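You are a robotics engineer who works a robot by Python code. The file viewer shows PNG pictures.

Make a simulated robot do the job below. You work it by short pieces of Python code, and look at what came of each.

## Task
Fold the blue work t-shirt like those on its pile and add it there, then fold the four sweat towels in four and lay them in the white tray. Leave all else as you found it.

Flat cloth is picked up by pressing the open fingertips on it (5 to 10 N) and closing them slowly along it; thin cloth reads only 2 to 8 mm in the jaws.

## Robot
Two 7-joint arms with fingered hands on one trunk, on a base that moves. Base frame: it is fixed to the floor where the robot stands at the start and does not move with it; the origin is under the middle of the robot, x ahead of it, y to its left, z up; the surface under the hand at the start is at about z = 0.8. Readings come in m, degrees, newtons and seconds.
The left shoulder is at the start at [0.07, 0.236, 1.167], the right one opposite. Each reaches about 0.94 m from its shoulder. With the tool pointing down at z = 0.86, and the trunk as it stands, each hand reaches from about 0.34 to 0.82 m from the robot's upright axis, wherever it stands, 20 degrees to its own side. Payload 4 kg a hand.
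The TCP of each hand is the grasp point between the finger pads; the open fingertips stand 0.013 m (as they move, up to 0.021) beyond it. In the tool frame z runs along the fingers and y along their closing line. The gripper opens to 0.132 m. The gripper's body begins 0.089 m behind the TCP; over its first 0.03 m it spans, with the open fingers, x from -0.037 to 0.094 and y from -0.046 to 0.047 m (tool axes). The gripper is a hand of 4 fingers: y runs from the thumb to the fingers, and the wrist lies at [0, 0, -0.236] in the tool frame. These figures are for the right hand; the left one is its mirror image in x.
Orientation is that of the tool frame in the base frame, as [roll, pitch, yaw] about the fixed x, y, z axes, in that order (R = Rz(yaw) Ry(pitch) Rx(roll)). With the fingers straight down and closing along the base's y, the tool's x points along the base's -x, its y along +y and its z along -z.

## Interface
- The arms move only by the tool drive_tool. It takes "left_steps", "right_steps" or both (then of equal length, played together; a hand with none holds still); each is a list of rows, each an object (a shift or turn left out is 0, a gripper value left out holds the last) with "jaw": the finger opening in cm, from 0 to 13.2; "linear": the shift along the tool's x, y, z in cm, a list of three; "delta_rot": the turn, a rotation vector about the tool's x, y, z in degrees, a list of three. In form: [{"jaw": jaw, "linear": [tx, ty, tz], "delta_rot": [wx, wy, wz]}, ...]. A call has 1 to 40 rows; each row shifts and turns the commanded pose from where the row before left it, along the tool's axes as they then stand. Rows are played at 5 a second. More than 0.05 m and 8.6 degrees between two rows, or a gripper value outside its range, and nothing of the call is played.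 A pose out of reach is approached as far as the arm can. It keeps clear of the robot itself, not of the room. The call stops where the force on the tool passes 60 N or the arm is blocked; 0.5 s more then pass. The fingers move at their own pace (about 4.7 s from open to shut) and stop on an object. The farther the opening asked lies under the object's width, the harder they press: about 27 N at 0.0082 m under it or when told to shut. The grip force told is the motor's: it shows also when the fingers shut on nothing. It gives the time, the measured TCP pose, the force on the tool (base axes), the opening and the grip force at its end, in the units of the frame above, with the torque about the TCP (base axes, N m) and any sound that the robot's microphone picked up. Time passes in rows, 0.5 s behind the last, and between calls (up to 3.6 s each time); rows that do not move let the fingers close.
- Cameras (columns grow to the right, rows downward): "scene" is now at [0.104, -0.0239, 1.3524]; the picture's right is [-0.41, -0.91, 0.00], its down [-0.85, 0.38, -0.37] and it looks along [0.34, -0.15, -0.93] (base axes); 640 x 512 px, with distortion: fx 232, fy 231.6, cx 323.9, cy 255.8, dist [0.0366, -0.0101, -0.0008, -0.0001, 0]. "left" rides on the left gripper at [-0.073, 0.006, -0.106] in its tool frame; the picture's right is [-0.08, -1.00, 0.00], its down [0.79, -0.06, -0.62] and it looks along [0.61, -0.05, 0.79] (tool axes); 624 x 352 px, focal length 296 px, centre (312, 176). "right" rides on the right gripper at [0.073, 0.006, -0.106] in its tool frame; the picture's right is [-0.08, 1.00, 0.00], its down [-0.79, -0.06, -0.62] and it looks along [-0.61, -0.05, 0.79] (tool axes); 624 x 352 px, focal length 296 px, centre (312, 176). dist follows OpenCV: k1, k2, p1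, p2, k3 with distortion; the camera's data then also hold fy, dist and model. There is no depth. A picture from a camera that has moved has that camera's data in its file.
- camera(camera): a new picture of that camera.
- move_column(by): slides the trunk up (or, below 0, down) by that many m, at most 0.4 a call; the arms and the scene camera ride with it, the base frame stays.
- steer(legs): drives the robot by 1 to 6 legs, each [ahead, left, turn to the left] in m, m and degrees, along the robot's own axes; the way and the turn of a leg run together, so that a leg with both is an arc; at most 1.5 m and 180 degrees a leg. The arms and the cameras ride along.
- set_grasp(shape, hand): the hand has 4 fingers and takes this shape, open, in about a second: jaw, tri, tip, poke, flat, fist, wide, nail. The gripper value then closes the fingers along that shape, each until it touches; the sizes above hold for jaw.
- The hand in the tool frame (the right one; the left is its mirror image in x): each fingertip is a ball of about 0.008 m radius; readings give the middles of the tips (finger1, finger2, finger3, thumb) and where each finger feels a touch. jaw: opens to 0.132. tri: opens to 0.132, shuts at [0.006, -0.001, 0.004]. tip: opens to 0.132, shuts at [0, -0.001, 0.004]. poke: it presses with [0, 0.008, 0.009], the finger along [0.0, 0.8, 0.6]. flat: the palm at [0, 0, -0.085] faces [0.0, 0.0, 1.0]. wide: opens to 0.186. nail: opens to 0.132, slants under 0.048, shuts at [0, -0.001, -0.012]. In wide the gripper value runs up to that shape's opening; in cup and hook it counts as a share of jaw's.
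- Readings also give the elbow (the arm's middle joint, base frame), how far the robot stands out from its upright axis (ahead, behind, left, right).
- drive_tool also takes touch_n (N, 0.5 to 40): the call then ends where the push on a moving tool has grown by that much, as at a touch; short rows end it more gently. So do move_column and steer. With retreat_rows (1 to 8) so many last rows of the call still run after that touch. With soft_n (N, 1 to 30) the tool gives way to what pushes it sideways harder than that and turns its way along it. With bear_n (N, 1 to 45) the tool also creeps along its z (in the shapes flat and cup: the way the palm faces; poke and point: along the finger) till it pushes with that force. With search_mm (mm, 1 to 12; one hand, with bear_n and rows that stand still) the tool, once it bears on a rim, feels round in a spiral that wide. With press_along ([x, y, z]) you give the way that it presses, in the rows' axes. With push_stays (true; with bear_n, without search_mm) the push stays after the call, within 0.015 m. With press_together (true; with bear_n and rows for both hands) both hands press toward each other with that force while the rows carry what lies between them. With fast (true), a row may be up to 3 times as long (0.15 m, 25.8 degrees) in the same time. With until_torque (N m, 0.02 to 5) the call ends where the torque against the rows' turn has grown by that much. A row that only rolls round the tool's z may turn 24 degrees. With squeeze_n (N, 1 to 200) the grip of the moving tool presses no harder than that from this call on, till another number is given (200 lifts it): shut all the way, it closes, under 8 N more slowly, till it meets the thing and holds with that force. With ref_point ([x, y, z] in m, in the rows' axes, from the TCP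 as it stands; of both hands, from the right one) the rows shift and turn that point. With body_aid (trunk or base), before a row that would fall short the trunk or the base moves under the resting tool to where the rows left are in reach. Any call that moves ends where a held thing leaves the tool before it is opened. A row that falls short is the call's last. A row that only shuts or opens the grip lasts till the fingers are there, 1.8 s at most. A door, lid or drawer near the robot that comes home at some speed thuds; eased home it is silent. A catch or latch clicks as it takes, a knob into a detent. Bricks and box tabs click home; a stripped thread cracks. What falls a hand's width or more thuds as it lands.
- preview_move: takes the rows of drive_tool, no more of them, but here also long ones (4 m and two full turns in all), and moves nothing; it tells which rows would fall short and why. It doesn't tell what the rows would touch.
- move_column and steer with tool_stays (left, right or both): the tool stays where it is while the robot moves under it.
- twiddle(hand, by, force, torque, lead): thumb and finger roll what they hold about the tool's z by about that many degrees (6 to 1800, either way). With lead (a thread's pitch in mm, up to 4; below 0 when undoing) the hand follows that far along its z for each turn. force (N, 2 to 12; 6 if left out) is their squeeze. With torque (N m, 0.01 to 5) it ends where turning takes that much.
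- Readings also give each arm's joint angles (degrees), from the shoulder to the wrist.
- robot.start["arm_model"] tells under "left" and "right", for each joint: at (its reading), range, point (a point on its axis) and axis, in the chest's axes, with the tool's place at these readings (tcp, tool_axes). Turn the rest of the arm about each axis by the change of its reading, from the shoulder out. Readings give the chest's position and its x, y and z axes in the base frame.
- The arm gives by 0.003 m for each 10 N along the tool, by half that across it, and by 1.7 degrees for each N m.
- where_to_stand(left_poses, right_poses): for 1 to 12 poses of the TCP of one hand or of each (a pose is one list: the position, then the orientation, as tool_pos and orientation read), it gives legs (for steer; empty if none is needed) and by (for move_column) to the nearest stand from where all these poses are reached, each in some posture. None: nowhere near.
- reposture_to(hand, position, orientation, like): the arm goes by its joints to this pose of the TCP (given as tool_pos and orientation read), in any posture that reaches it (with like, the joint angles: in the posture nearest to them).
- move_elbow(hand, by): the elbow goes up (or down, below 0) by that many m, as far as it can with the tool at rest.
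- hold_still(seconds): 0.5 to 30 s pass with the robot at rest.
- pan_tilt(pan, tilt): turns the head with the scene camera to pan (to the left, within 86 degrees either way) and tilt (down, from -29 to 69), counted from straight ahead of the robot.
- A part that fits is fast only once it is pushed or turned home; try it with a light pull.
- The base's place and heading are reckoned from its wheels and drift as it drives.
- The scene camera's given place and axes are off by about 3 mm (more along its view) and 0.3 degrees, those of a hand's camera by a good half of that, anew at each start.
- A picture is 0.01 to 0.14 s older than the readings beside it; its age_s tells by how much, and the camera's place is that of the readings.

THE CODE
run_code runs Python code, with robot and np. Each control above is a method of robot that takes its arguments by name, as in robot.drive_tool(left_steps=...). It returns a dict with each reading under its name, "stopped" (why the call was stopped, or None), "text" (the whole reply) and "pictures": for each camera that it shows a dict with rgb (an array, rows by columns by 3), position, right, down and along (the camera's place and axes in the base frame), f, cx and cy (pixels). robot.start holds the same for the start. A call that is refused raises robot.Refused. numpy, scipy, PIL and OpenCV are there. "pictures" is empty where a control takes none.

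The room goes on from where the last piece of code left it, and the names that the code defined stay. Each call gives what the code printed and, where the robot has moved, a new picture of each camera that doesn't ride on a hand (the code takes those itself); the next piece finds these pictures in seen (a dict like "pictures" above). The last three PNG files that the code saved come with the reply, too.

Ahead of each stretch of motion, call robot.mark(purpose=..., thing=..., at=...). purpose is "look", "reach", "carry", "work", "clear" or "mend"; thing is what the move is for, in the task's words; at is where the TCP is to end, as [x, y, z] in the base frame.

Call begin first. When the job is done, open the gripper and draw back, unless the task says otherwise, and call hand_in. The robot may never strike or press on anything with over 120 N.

Request:
begin()

```text
The code runs in /workdir/runs/start0.
clock: 0.0
left_tool_pos: [0.5606, -0.0092, 0.9815]
left_orientation: [179.7, -0.2, -179.8]
left_force: [0.0, 0.0, 0.0]
left_wrist_torque: [0.0, 0.0, 0.0]
left_finger_gap: 0.1318
left_gripper_force: 0.0
left_shape: jaw
left_fingertips: [[-0.0228, 0.0741, 0.0047], [0.0001, 0.0735, 0.0045], [0.0233, 0.0743, 0.005], [-0.0009, -0.076, 0.0042]]
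left_joint angles: [121.1, 1.7, -115.8, 78.6, -72.5, 35.3, -104.7]
left_elbow: [0.3749, 0.2172, 1.335]
right_tool_pos: [0.4508, -0.3827, 0.9823]
right_orientation: [-179.9, 0.4, 180.0]
right_force: [0.0, 0.0, 0.0]
right_wrist_torque: [0.0, 0.0, 0.0]
right_finger_gap: 0.132
right_gripper_force: 0.0
right_shape: jaw
right_fingertips: [[0.0228, 0.0738, 0.0055], [-0.0004, 0.0741, 0.0047], [-0.0227, 0.0744, 0.0054], [-0.0001, -0.075, 0.004]]
right_joint angles: [-22.0, 131.0, 20.5, 116.6, -64.7, 29.4, 49.0]
right_elbow: [0.186, -0.49, 1.3751]
trunk travel left (down, up): [-0.646, 0.294]
robot x, y, heading: [-0.0019, 0.0015, 0.0]
stands out: [0.66, 0.29, 0.3, 0.58]
chest position: [0.0021, -0.0007, 1.1672]
chest axes: [[1.0, 0.0, -0.0017], [0.0, 1.0, 0.0007], [0.0017, -0.0007, 1.0]]
head pan, tilt: [-23.9, 68.3]
at 0 s; pictures: scene
```

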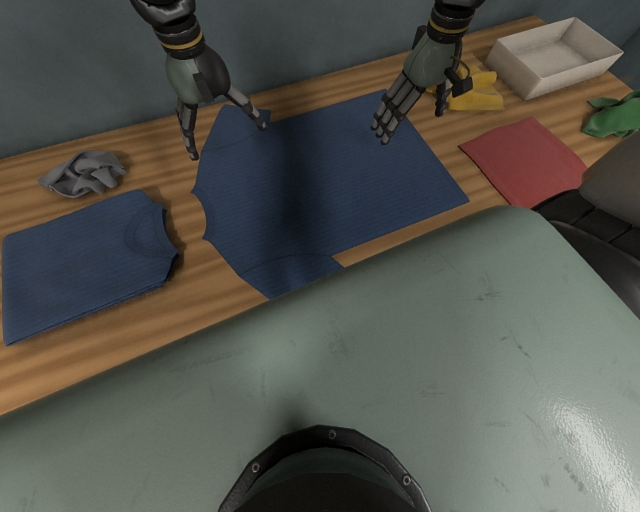

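```python
import numpy as np, cv2, os
from PIL import Image
print(robot.start.keys())
for k,v in robot.start.items():
    if k not in ('pictures','text'): print(k, v)
p=robot.start['pictures']['scene']
print({k:v for k,v in p.items() if k!='rgb'})
def save(img,name,scale=1):
    im=Image.fromarray(img)
    if scale!=1: im=im.resize((int(im.width*scale),int(im.height*scale)),Image.LANCZOS)
    im.save(name)
save(p['rgb'],'s0.png',2)
for c in ('left','right'):
    r=robot.camera(camera=c)
    q=r['pictures'][c]
    print({k:v for k,v in q.items() if k!='rgb'})
    save(q['rgb'],c+'0.png',2)
print([m for m in dir(robot) if not m.startswith('_')])
```

```text
dict_keys(['stopped', 'text', 'clock', 'left_tool_pos', 'left_orientation', 'left_force', 'left_wrist_torque', 'left_finger_gap', 'left_gripper_force', 'left_shape', 'left_fingertips', 'left_joint angles', 'left_elbow', 'right_tool_pos', 'right_orientation', 'right_force', 'right_wrist_torque', 'right_finger_gap', 'right_gripper_force', 'right_shape', 'right_fingertips', 'right_joint angles', 'right_elbow', 'trunk travel left (down, up)', 'robot x, y, heading', 'stands out', 'chest position', 'chest axes', 'head pan, tilt', 'pictures', 'arm_model'])
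stopped None
clock 0.0
left_tool_pos [0.5606, -0.0092, 0.9815]
left_orientation [179.7, -0.2, -179.8]
left_force [0.0, 0.0, 0.0]
left_wrist_torque [0.0, 0.0, 0.0]
left_finger_gap 0.1318
left_gripper_force 0.0
left_shape jaw
left_fingertips [[-0.0228, 0.0741, 0.0047], [0.0001, 0.0735, 0.0045], [0.0233, 0.0743, 0.005], [-0.0009, -0.076, 0.0042]]
left_joint angles [121.1, 1.7, -115.8, 78.6, -72.5, 35.3, -104.7]
left_elbow [0.3749, 0.2172, 1.335]
right_tool_pos [0.4508, -0.3827, 0.9823]
right_orientation [-179.9, 0.4, 180.0]
right_force [0.0, 0.0, 0.0]
right_wrist_torque [0.0, 0.0, 0.0]
right_finger_gap 0.132
right_gripper_force 0.0
right_shape jaw
right_fingertips [[0.0228, 0.0738, 0.0055], [-0.0004, 0.0741, 0.0047], [-0.0227, 0.0744, 0.0054], [-0.0001, -0.075, 0.004]]
right_joint angles [-22.0, 131.0, 20.5, 116.6, -64.7, 29.4, 49.0]
right_elbow [0.186, -0.49, 1.3751]
trunk travel left (down, up) [-0.646, 0.294]
robot x, y, heading [-0.0019, 0.0015, 0.0]
stands out [0.66, 0.29, 0.3, 0.58]
chest position [0.0021, -0.0007, 1.1672]
chest axes [[1.0, 0.0, -0.0017], [0.0, 1.0, 0.0007], [0.0017, -0.0007, 1.0]]
head pan, tilt [-23.9, 68.3]
arm_model {'left': {'at': [121.09, 1.67, -115.85, 78.58, -72.47, 35.26, -104.67], 'range': [[-66.0, 170.0], [-23.0, 147.0], [-147.0, 147.0], [2.0, 144.0], [-84.0, 84.0], [-115.0, 115.0], [-172.0, 172.0]], 'point': [[0.068, 0.1631, -0.0005], [0.068, 0.2364, -0.0005], [0.1571, 0.2395, 0.0534], [0.3729, 0.2184, 0.168], [0.5133, -0.0205, 0.1164], [0.5571, -0.0087, 0.0524], [0.5571, -0.0085, -0.0026]], 'axis': [[0.0, -1.0, 0.0007], [-0.5179, 0.0006, 0.8555], [-0.8551, -0.0296, -0.5176], [0.4551, 0.4352, -0.7768], [-0.789, -0.2072, -0.5784], [-0.2565, 0.9665, 0.0036], [-0.0004, -0.0039, 1.0]], 'slides': [False, False, False, False, False, False, False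], 'tcp': [0.5572, -0.0078, -0.184], 'tool_axes': [[-1.0, -0.0034, -0.0004], [-0.0034, 1.0, 0.0039], [0.0004, 0.0039, -1.0]]}, 'right': {'at': [-21.98, 131.04, 20.47, 116.62, -64.7, 29.36, 48.98], 'range': [[-66.0, 170.0], [-23.0, 147.0], [-147.0, 147.0], [2.0, 144.0], [-84.0, 84.0], [-115.0, 115.0], [-172.0, 172.0]], 'point': [[0.068, -0.1614, -0.0002], [0.068, -0.2346, -0.0002], [0.0935, -0.3132, 0.0634], [0.1834, -0.4893, 0.2084], [0.4155, -0.3551, 0.1213], [0.4452, -0.3805, 0.0532], [0.4457, -0.3807, -0.0018]], 'axis': [[0.0, -1.0, 0.0007], [-0.9279, 0.0003, 0.3727], [0.2447, -0.7538, 0.6099], [-0.0611, 0.6157, 0.7856], [0.6524, -0.571, 0.4983], [0.6569, 0.754, 0.004], [0.0096, -0.003, -0.9999]], 'slides': [False, False, False, False, False, False, False], 'tcp': [0.4475, -0.3813, -0.1831], 'tool_axes': [[-1.0, 0.0006, -0.0096], [0.0007, 1.0, -0.003], [0.0096, -0.003, -0.9999]]}}
{'position': array([ 0.104 , -0.0239,  1.3524]), 'right': array([-0.4053, -0.9142,  0.    ]), 'down': array([-0.8499,  0.3768, -0.3683]), 'along': array([ 0.3367, -0.1493, -0.9297]), 'f': 232.0, 'cx': 323.9, 'cy': 255.8, 'fy': 231.6, 'dist': array([ 0.0366, -0.0101, -0.0008, -0.0001,  0.    ]), 'model': 'radial', 'age_s': 0.043}
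{'position': array([ 0.6339, -0.0042,  1.0866]), 'right': array([ 0.0817, -0.9966, -0.0056]), 'down': array([-0.7819, -0.0676,  0.6196]), 'along': array([-0.618 , -0.0463, -0.7849]), 'f': 296.3, 'cx': 312.0, 'cy': 176.0, 'age_s': 0.037}
{'position': array([ 0.3769, -0.3774,  1.0881]), 'right': array([ 0.0774,  0.997 , -0.0013]), 'down': array([ 0.7817, -0.0598,  0.6208]), 'along': array([ 0.6189, -0.049 , -0.7839]), 'f': 296.3, 'cx': 312.0, 'cy': 176.0, 'age_s': 0.039}
['Refused', 'start']
at 0 s; pictures: s0.png, left0.png, right0.png
```

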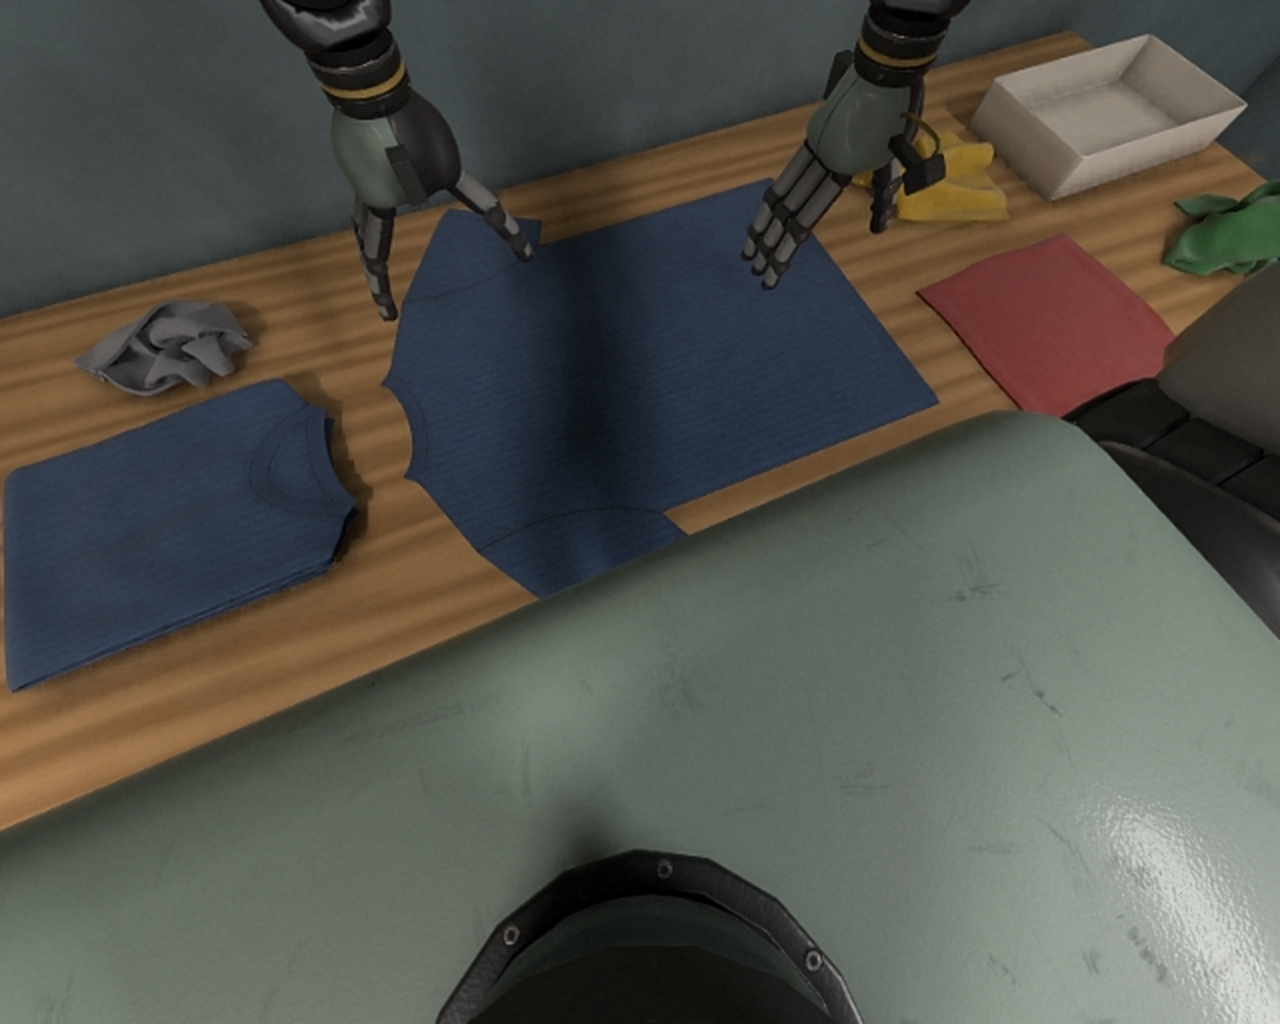

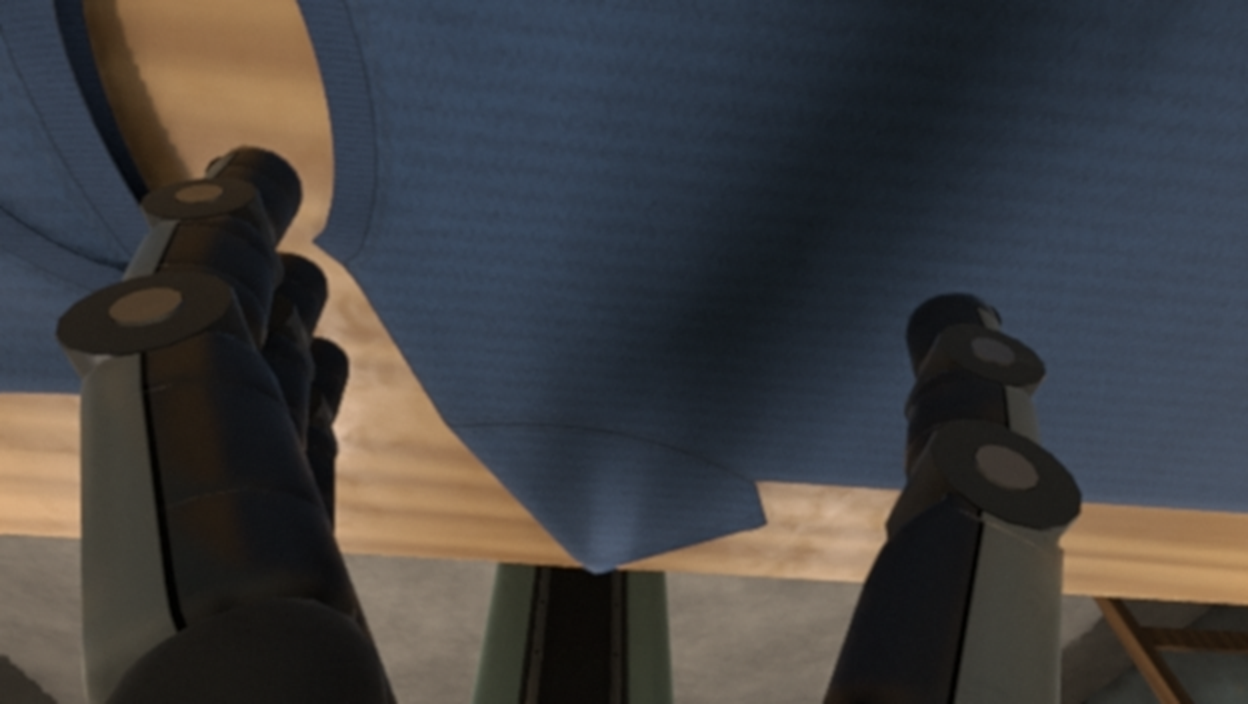

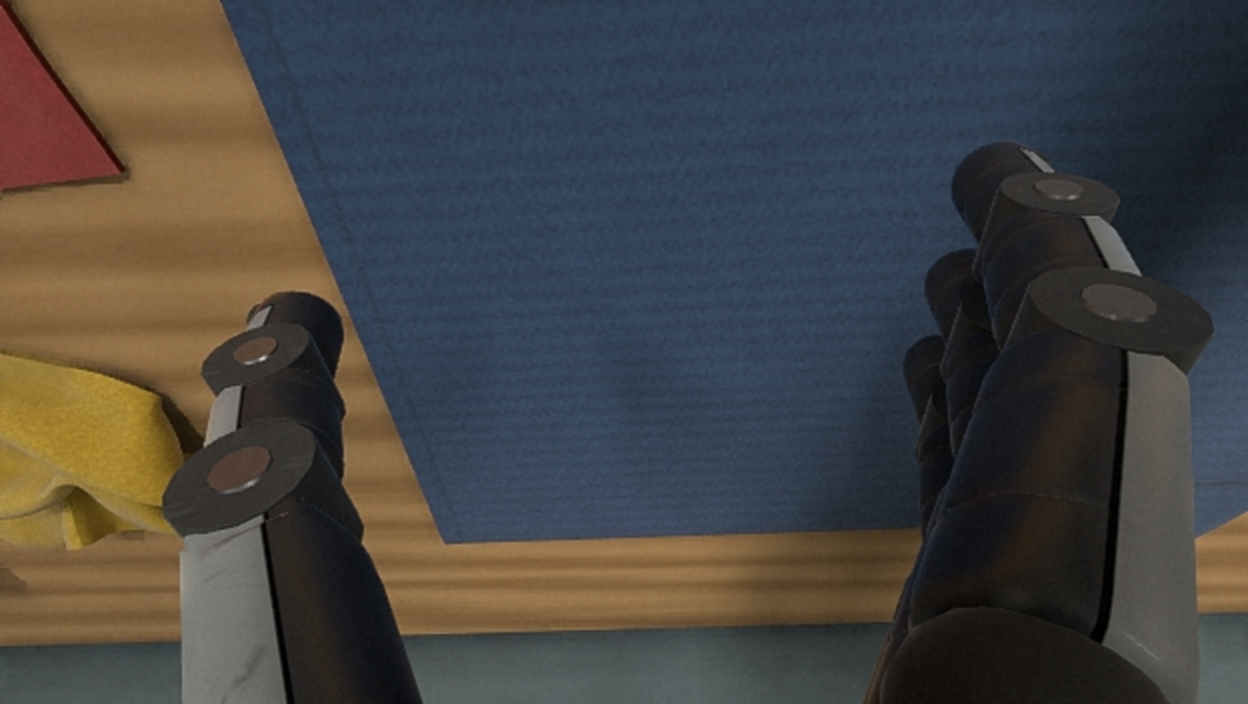

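```python
from scipy.spatial.transform import Rotation as Rot
def proj(p,P):
    P=np.asarray(P,float)
    d=P-p['position']
    X=d@p['right'];Y=d@p['down'];Z=d@p['along']
    Zs=np.where(Z>1e-3,Z,np.nan)
    x=X/Zs;y=Y/Zs
    if 'dist' in p:
        k1,k2,p1,p2,k3=p['dist']
        r2=x*x+y*y
        r2=np.where(r2<3.6,r2,np.nan)
        rad=1+k1*r2+k2*r2**2+k3*r2**3
        xd=x*rad+2*p1*x*y+p2*(r2+2*x*x)
        yd=y*rad+p1*(r2+2*y*y)+2*p2*x*y
        x,y=xd,yd
    return np.stack([p['f']*x+p['cx'],p.get('fy',p['f'])*y+p['cy']],-1)
def ray(p,u,v):
    x=(u-p['cx'])/p['f'];y=(v-p['cy'])/p.get('fy',p['f'])
    if 'dist' in p:
        k1,k2,p1,p2,k3=p['dist'];xd,yd=x,y
        for i in range(30):
            r2=x*x+y*y;rad=1+k1*r2+k2*r2**2+k3*r2**3
            x=(xd-2*p1*x*y-p2*(r2+2*x*x))/rad
            y=(yd-p1*(r2+2*y*y)-2*p2*x*y)/rad
    d=p['right']*x+p['down']*y+p['along']
    return d/np.linalg.norm(d)
def px(p,u,v,z=0.8):
    d=ray(p,u,v);t=(z-p['position'][2])/d[2]
    return p['position']+t*d
def tri(obs):
    A=np.zeros((3,3));b=np.zeros(3)
    for p,u,v in obs:
        d=ray(p,u,v);M=np.eye(3)-np.outer(d,d);A+=M;b+=M@p['position']
    X=np.linalg.solve(A,b)
    return X,[np.round(proj(p,X)-[u,v],1) for p,u,v in obs]
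def ortho(p,x0,x1,y0,y1,z=0.8,res=0.001,grid=0.1,name=None,gain=1.0,marks=None):
    # up = +x, left = +y
    xs=np.arange(x1,x0,-res);ys=np.arange(y1,y0,-res)
    Xg,Yg=np.meshgrid(xs,ys,indexing='ij')
    uv=proj(p,np.stack([Xg,Yg,np.full_like(Xg,z)],-1))
    uv=np.nan_to_num(uv,nan=-100).astype(np.float32)
    im=cv2.remap(p['rgb'],uv[...,0],uv[...,1],cv2.INTER_CUBIC)
    if gain!=1: im=np.clip(im.astype(float)*gain,0,255).astype(np.uint8)
    im=np.ascontiguousarray(im)
    if grid:
        ov=im.copy()
        for x in np.arange(np.ceil(x0/grid)*grid,x1,grid):
            r=int(round((x1-x)/res));cv2.line(ov,(0,r),(im.shape[1],r),(255,255,255),1)
        for y in np.arange(np.ceil(y0/grid)*grid,y1,grid):
            c=int(round((y1-y)/res));cv2.line(ov,(c,0),(c,im.shape[0]),(255,255,255),1)
        im=cv2.addWeighted(im,0.78,ov,0.22,0)
        for x in np.arange(np.ceil(x0/grid)*grid,x1,grid):
            r=int(round((x1-x)/res));cv2.putText(im,'%.2f'%x,(2,r-2),0,0.42,(255,255,0),1)
        for y in np.arange(np.ceil(y0/grid)*grid,y1,grid):
            c=int(round((y1-y)/res));cv2.putText(im,'%.2f'%y,(c+2,12),0,0.42,(255,255,0),1)
    if marks is not None:
        for m in marks:
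            cv2.drawMarker(im,(int(round((y1-m[1])/res)),int(round((x1-m[0])/res))),(255,0,255),cv2.MARKER_CROSS,12,1)
    if name: Image.fromarray(im).save(name)
    return im
def cam(c):
    return robot.camera(camera=c)['pictures'][c]
S0=robot.start['pictures']['scene'];L0=cam('left');R0=cam('right')
ortho(S0,0.15,0.95,-1.3,0.8,res=0.0013,name='o.png',gain=1.3)
# triangulate
print(tri([(S0,405/2,477/2),(L0,313/2,241/2)]))
print(tri([(S0,772/2,179/2),(R0,443/2,543/2)]))
print(tri([(S0,917/2,292/2),(R0,126/2,172/2)]))
print(tri([(S0,662/2,512/2),(L0,755/2,481/2)]))
```

```text
(array([0.47233355, 0.15282744, 0.80496355]), [array([ 1.4, -0. ]), array([-3.3, -0. ])])
(array([ 0.77040667, -0.55041963,  0.81539851]), [array([ 0.1, -0.5]), array([ 0.4, -0.9])])
(array([ 0.47053174, -0.63909416,  0.79843375]), [array([-0.9,  0.2]), array([-3. , -0.5])])
(array([ 0.29579192, -0.12828662,  0.80074656]), [array([-0.2,  0.1]), array([0.4, 0. ])])
at 0 s; pictures: o.png
```

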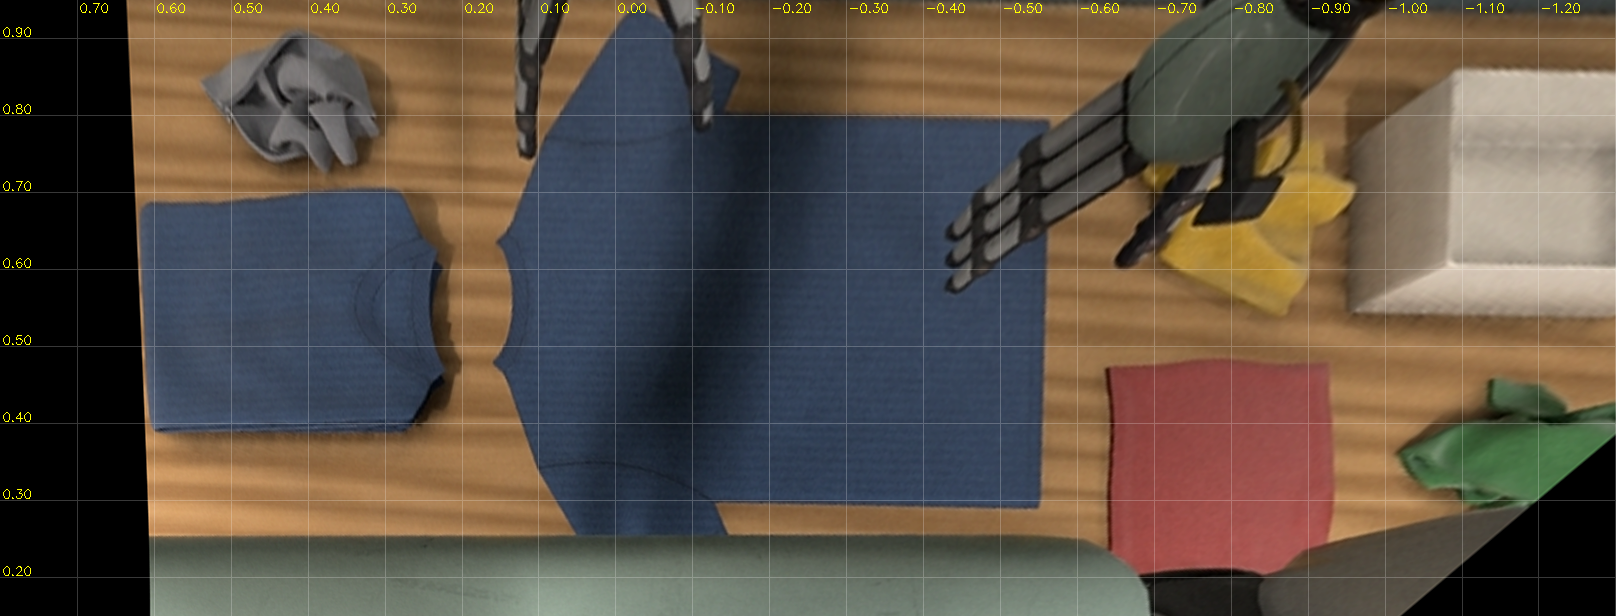

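```python
robot.mark(purpose="look",thing="table: pile, towels and tray",at=[0.56,-0.01,0.98])
r=robot.pan_tilt(pan=40,tilt=50)
SL=cam('scene');save(SL['rgb'],'sl.png',2)
r=robot.pan_tilt(pan=-55,tilt=45)
SR=cam('scene');save(SR['rgb'],'sr.png',2)
print(r['text'])
```

```text
clock: 3.9
left_tool_pos: [0.5607, -0.0096, 0.9814]
left_orientation: [179.6, -0.2, -179.8]
left_force: [0.0, 0.1, 0.1]
left_wrist_torque: [-0.02, -0.01, 0.0]
left_finger_gap: 0.1318
left_gripper_force: 0.0
left_shape: jaw
left_fingertips: [[-0.0228, 0.0741, 0.0047], [0.0001, 0.0735, 0.0045], [0.0233, 0.0743, 0.005], [-0.0009, -0.076, 0.0042]]
left_joint angles: [121.1, 1.5, -115.9, 78.4, -72.5, 35.4, -104.7]
left_elbow: [0.3748, 0.217, 1.3339]
right_tool_pos: [0.4509, -0.3831, 0.982]
right_orientation: [180.0, 0.3, 180.0]
right_force: [-0.1, 0.2, -0.3]
right_wrist_torque: [-0.03, -0.03, 0.0]
right_finger_gap: 0.132
right_gripper_force: 0.0
right_shape: jaw
right_fingertips: [[0.0228, 0.0738, 0.0055], [-0.0004, 0.0741, 0.0047], [-0.0227, 0.0744, 0.0054], [-0.0001, -0.075, 0.004]]
right_joint angles: [-22.0, 131.0, 20.4, 116.5, -64.7, 29.4, 48.9]
right_elbow: [0.186, -0.49, 1.3751]
trunk travel left (down, up): [-0.646, 0.294]
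robot x, y, heading: [-0.0019, 0.0015, 0.0]
stands out: [0.66, 0.29, 0.3, 0.58]
chest position: [0.0021, -0.0007, 1.1672]
chest axes: [[1.0, 0.0, -0.0017], [0.0, 1.0, 0.0008], [0.0017, -0.0008, 1.0]]
head pan, tilt: [-55.1, 45.1]
at 4 s; pictures: scene, sl.png, sr.png
```

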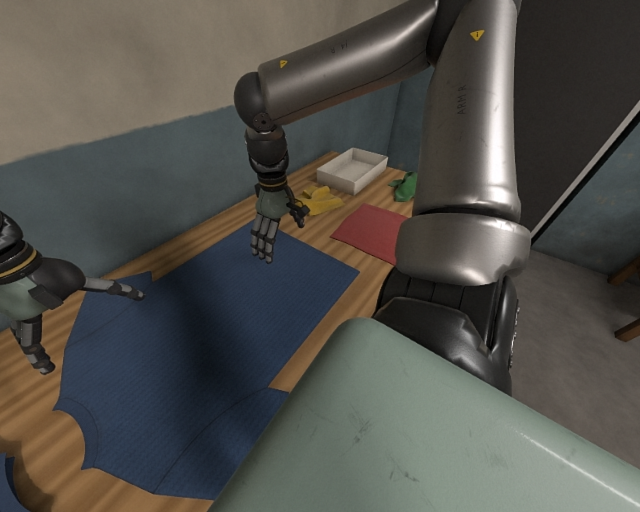

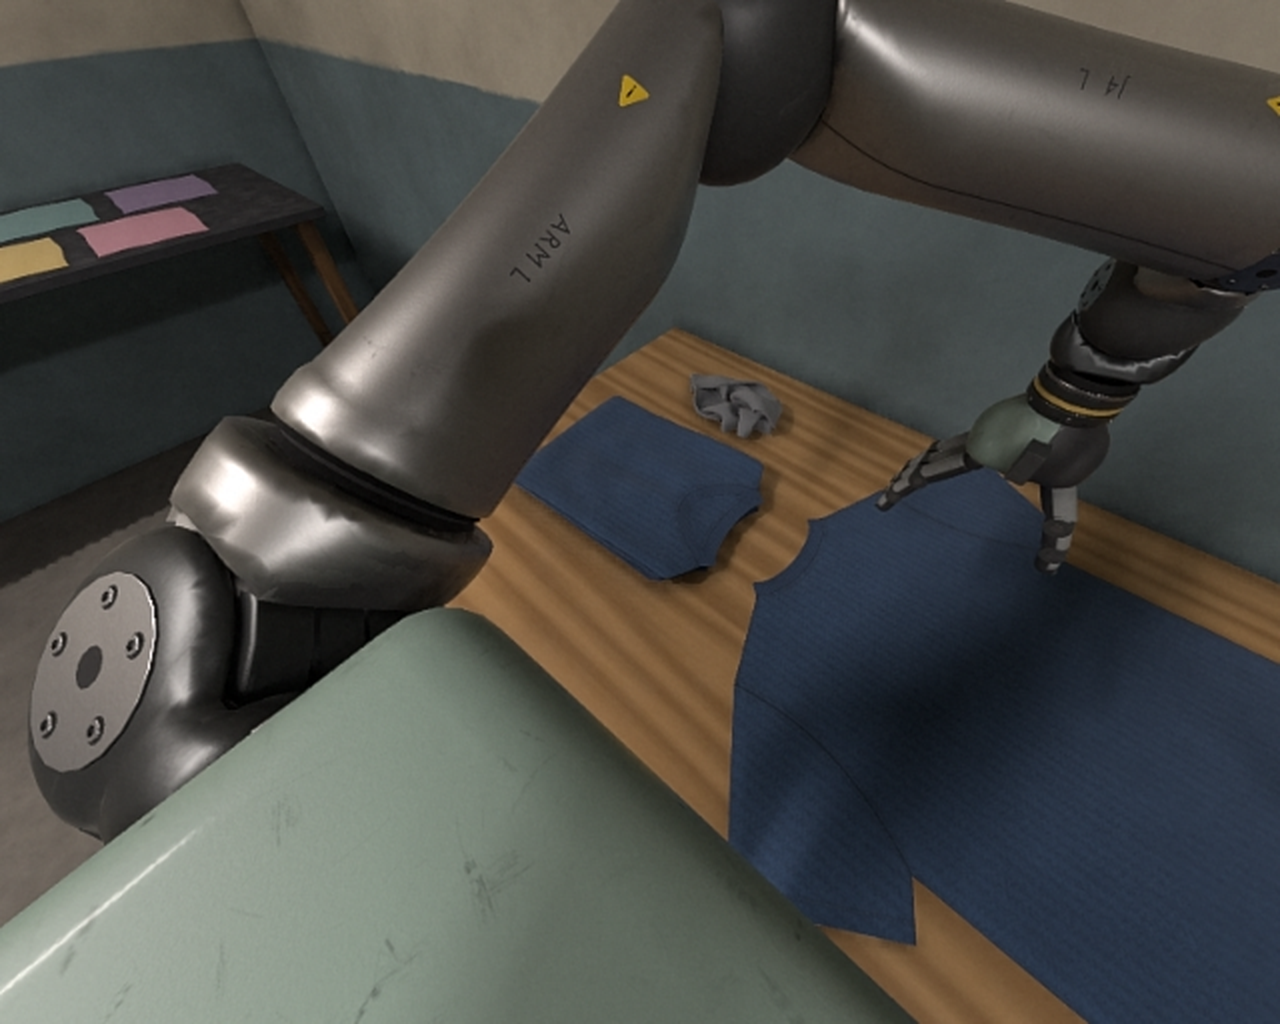

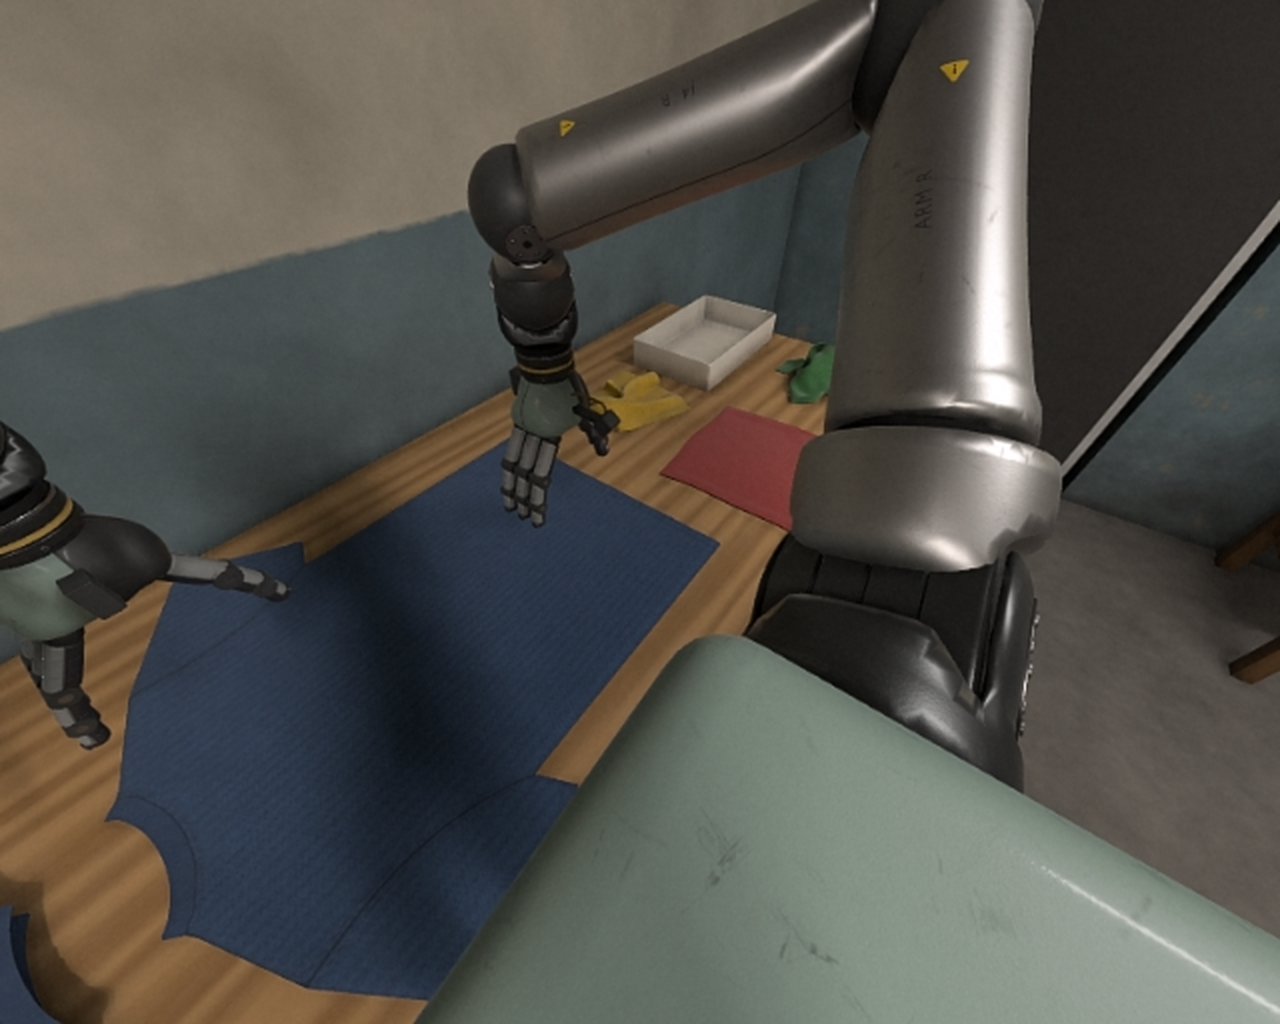

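```python
robot.mark(purpose="look",thing="sweat towels",at=[0.56,-0.01,0.98])
r=robot.pan_tilt(pan=84,tilt=22)
SL2=cam('scene');save(SL2['rgb'],'sl2.png',2)
print({k:v for k,v in SL2.items() if k!='rgb'})
```

```text
{'position': array([0.0622, 0.0913, 1.4164]), 'right': array([ 0.9944, -0.1058, -0.0017]), 'down': array([-0.0411, -0.371 , -0.9277]), 'along': array([ 0.0975,  0.9226, -0.3733]), 'f': 232.0, 'cx': 323.9, 'cy': 255.8, 'fy': 231.6, 'dist': array([ 0.0366, -0.0101, -0.0008, -0.0001,  0.    ]), 'model': 'radial', 'age_s': 0.039}
at 6 s; pictures: scene, sl2.png
```

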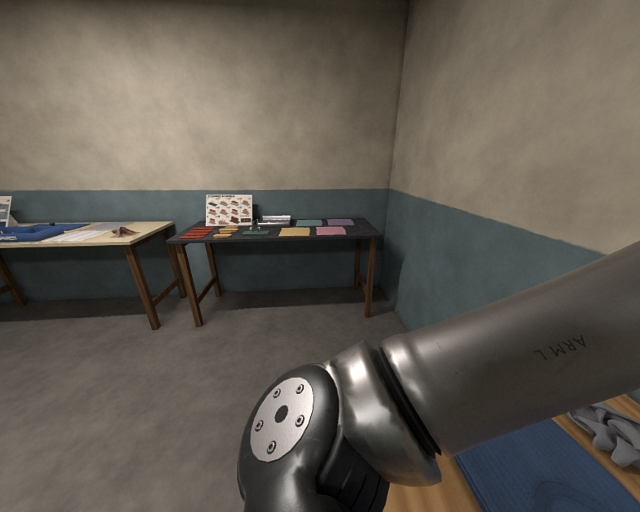

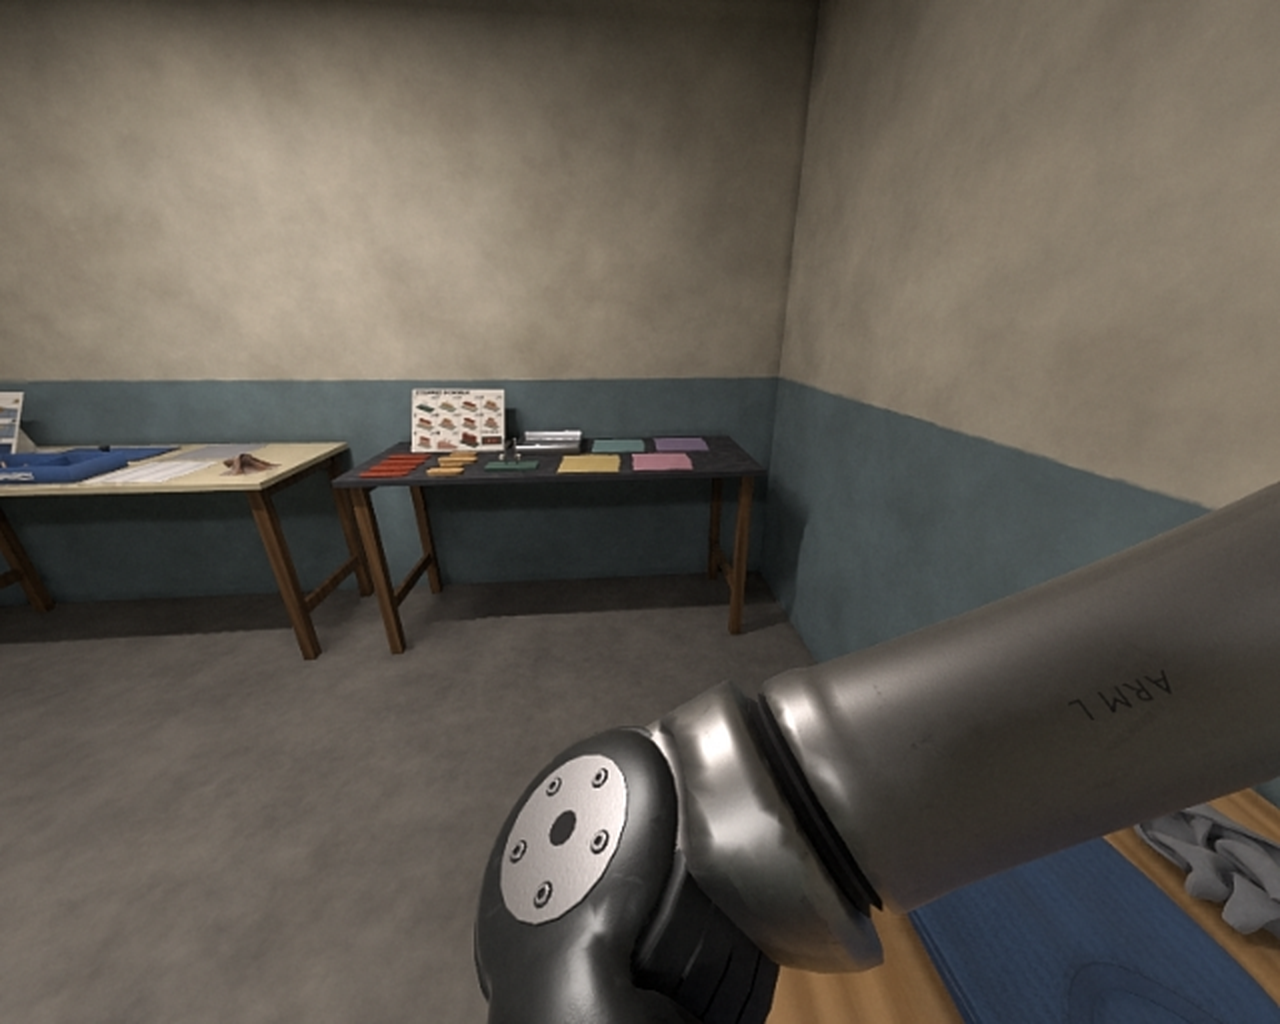

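```python
def crop(p,u0,v0,u1,v1,name,s=6,gain=1.0):
    im=p['rgb'][v0:v1,u0:u1]
    im=np.clip(im.astype(float)*gain,0,255).astype(np.uint8)
    save(im,name,s)
crop(SL2,160,180,390,260,'c1.png',6,1.3)
crop(S0,410,0,640,230,'c2.png',5,1.3)
crop(SL,240,150,420,310,'c3.png',6,1.4)
```

```text
at 6 s; pictures: c1.png, c2.png, c3.png
```

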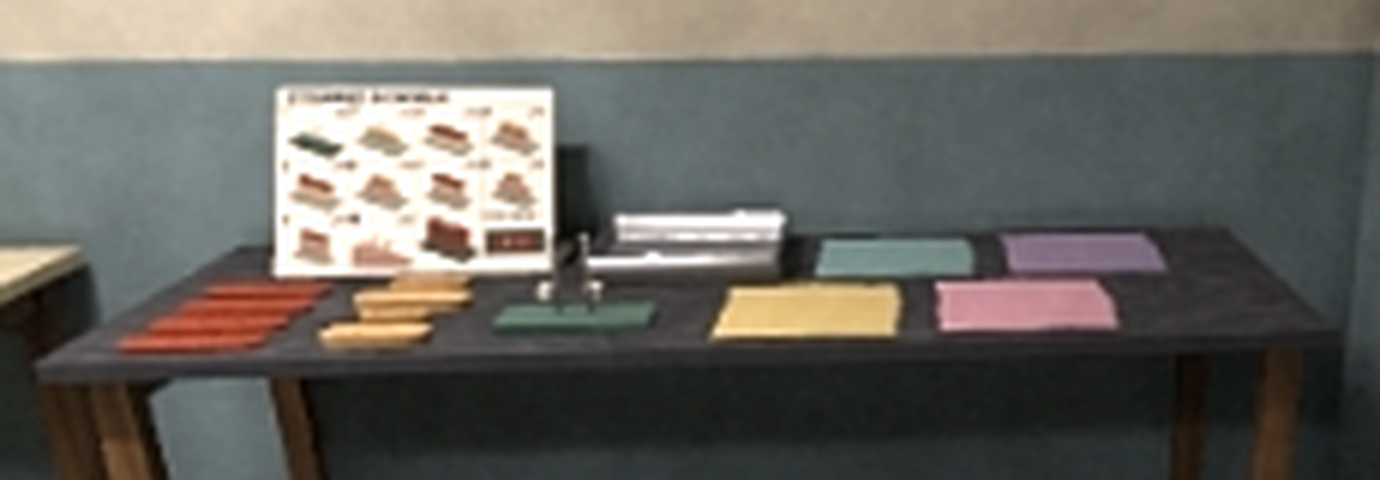

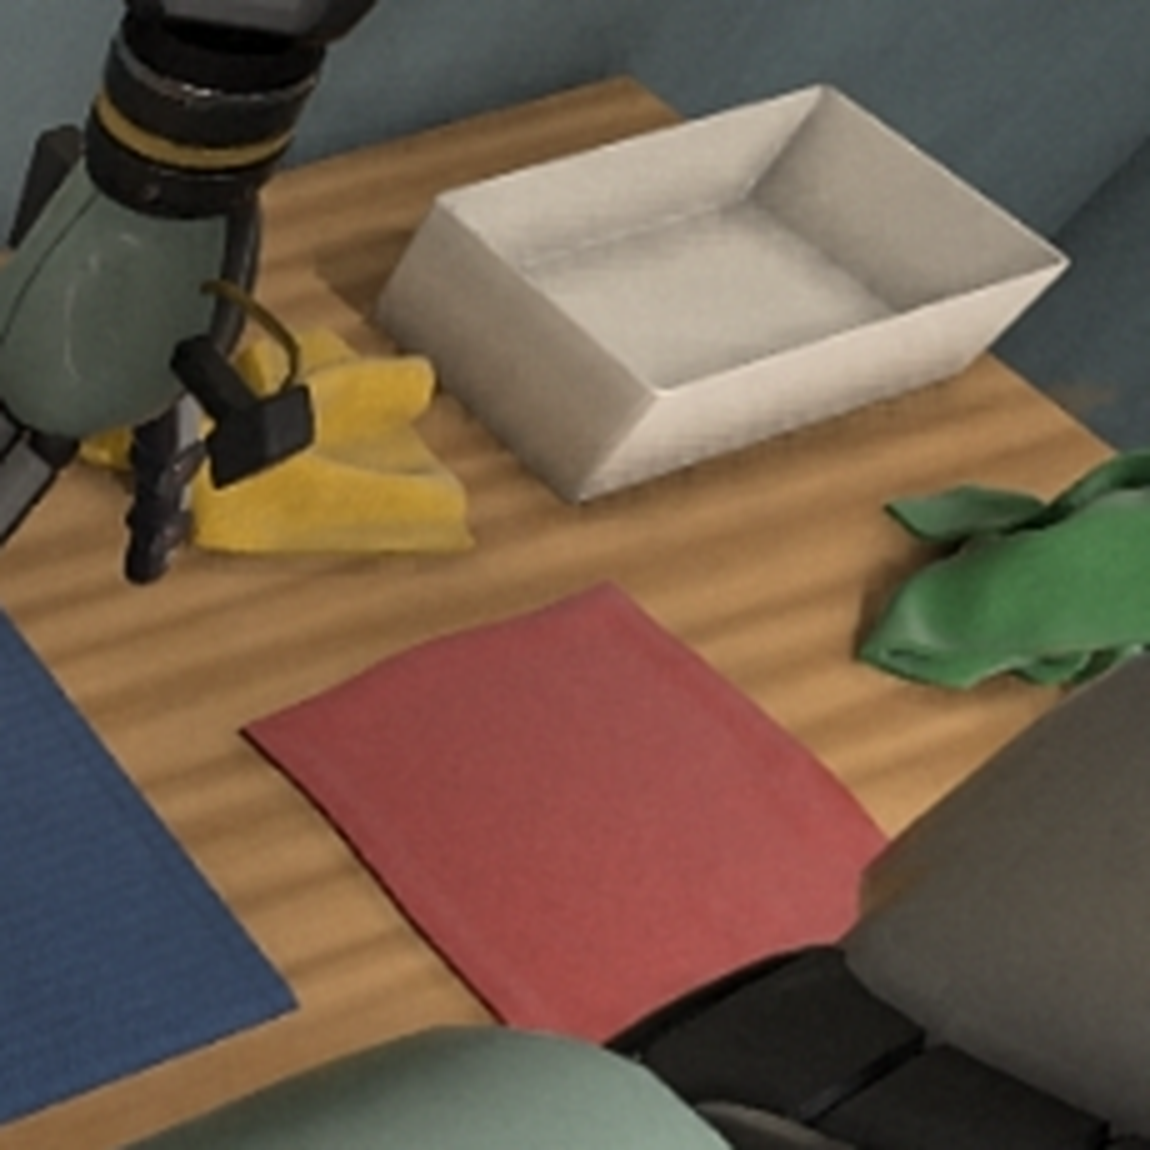

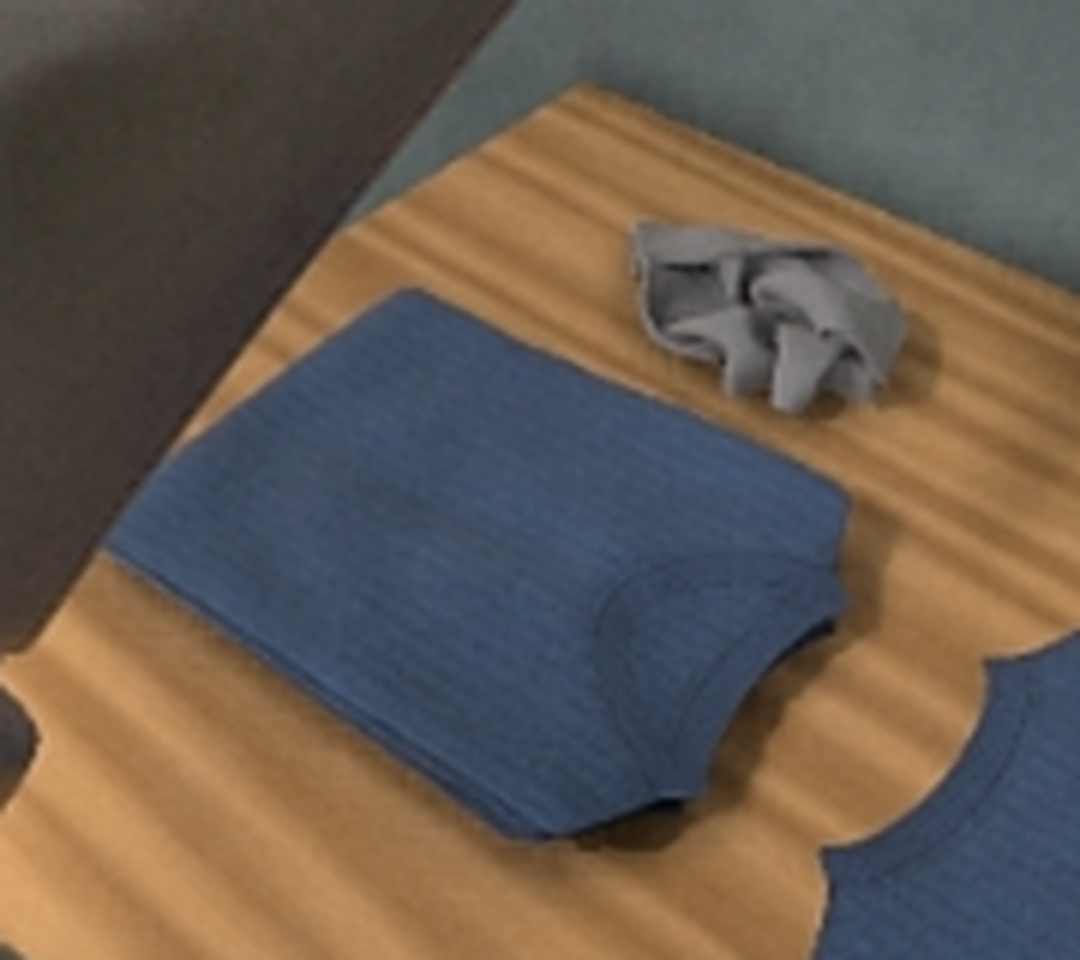

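```python
import copy
AM=robot.start['arm_model']
def RR(o): return Rot.from_euler('xyz',o,degrees=True).as_matrix()
def EE(R): return Rot.from_matrix(R).as_euler('xyz',degrees=True)
def rv(v): return Rot.from_rotvec(np.radians(v)).as_matrix()
def fk(side,q,full=False):
    m=AM[side];R=np.eye(3);t=np.zeros(3);pts=[];axs=[]
    for i in range(7):
        a=np.array(m['axis'][i]);a=a/np.linalg.norm(a);p=np.array(m['point'][i])
        pts.append(R@p+t);axs.append(R@a)
        Ri=Rot.from_rotvec(a*np.radians(q[i]-m['at'][i])).as_matrix()
        t=R@(p-Ri@p)+t;R=R@Ri
    P=R@np.array(m['tcp'])+t;Rt=R@np.array(m['tool_axes']).T
    return (P,Rt,np.array(pts),np.array(axs)) if full else (P,Rt)
def ik(side,P,Rt,q0,it=80,margin=3):
    q=np.array(q0,float);rg=np.array(AM[side]['range']);lo=rg[:,0]+margin;hi=rg[:,1]-margin
    for k in range(it):
        p,R,pts,axs=fk(side,q,True)
        e=np.r_[P-p,0.3*Rot.from_matrix(Rt@R.T).as_rotvec()]
        if np.linalg.norm(e)<2e-4: break
        J=np.r_[np.cross(axs,p-pts).T,0.3*axs.T]
        act=np.ones(7,bool)
        for _ in range(3):
            Ja=J*act
            dq=np.degrees(Ja.T@np.linalg.solve(Ja@Ja.T+1e-4*np.eye(6),e))
            bad=((q<=lo)&(dq<0))|((q>=hi)&(dq>0))
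            if not bad.any(): break
            act&=~bad
        s=np.abs(dq).max()
        if s>12: dq*=12/s
        q=np.clip(q+dq,lo,hi)
    return q,np.linalg.norm(e)
ST=r
for s in ('left','right'):
    P,Rt=fk(s,ST[s+'_joint angles']);print(P+ST['chest position'],EE(Rt))
# key points of the shirt
pts={'collar_n':(SL,755/2,584/2),'collar_f':(SL,809/2,520/2),'cuff_lo_n':(SL,915/2,944/2),'armpit_n':(SL,913/2,876/2),'seam_n':(SL,735/2,684/2),
'tip_n':(L0,599/2,575/2),'cuff_lo_n2':(L0,766/2,523/2),'armpit_n2':(L0,755/2,481/2),'collar_n2':(L0,313/2,241/2),
'hem_f':(S0,772/2,179/2),'hem_f2':(R0,443/2,543/2),'hem_n':(S0,939/2,403/2),'hem_n2':(SR,719/2,544/2),'tip_f':(S0,448/2,209/2),'cuff_lo_f':(S0,541/2,221/2),'cuff_lo_f2':(SR,303/2,543/2),'armpit_f':(S0,538/2,245/2),'armpit_f2':(SR,305/2,562/2),
'collar_f3':(S0,382/2,383/2),'collar_n3':(S0,405/2,477/2),'edge_n':(L0,500/2,562/2),'edge_n2':(L0,1100/2,596/2),'edge_f':(R0,600/2,630/2),'edge_f2':(S0,600/2,156/2)}
for k,(p,u,v) in pts.items(): print(k,np.round(px(p,u,v,0.801),3))
a=ortho(S0,0.3,0.8,0.15,0.7,z=0.82,res=0.0008,gain=1.6,grid=0.05)
b=ortho(SL,0.3,0.8,0.15,0.7,z=0.82,res=0.0008,gain=1.6,grid=0.05)
save(np.hstack([a,b]),'o.png')
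```

```text
[ 0.55925588 -0.00916706  0.98329169] [ 1.79739908e+02 -3.11085469e-02 -1.79797097e+02]
[ 0.44977776 -0.3825945   0.98391935] [-179.88102397    0.5208164   179.89136304]
collar_n [0.474 0.154 0.801]
collar_f [0.629 0.151 0.801]
cuff_lo_n [ 0.246 -0.148  0.801]
armpit_n [ 0.292 -0.13   0.801]
seam_n [0.336 0.099 0.801]
tip_n [ 0.16  -0.02   0.801]
cuff_lo_n2 [ 0.246 -0.147  0.801]
armpit_n2 [ 0.296 -0.128  0.801]
collar_n2 [0.47  0.151 0.801]
hem_f [ 0.786 -0.563  0.801]
hem_f2 [ 0.794 -0.561  0.801]
hem_n [ 0.288 -0.547  0.801]
hem_n2 [ 0.289 -0.546  0.801]
tip_f [ 0.94  -0.027  0.801]
cuff_lo_f [ 0.853 -0.161  0.801]
cuff_lo_f2 [ 0.845 -0.16   0.801]
armpit_f [ 0.803 -0.138  0.801]
armpit_f2 [ 0.804 -0.142  0.801]
collar_f3 [0.635 0.152 0.801]
collar_n3 [0.476 0.157 0.801]
edge_n [0.172 0.066 0.801]
edge_n2 [ 0.167 -0.472  0.801]
edge_f [ 0.949 -0.446  0.801]
edge_f2 [ 0.964 -0.312  0.801]
at 6 s; pictures: o.png
```

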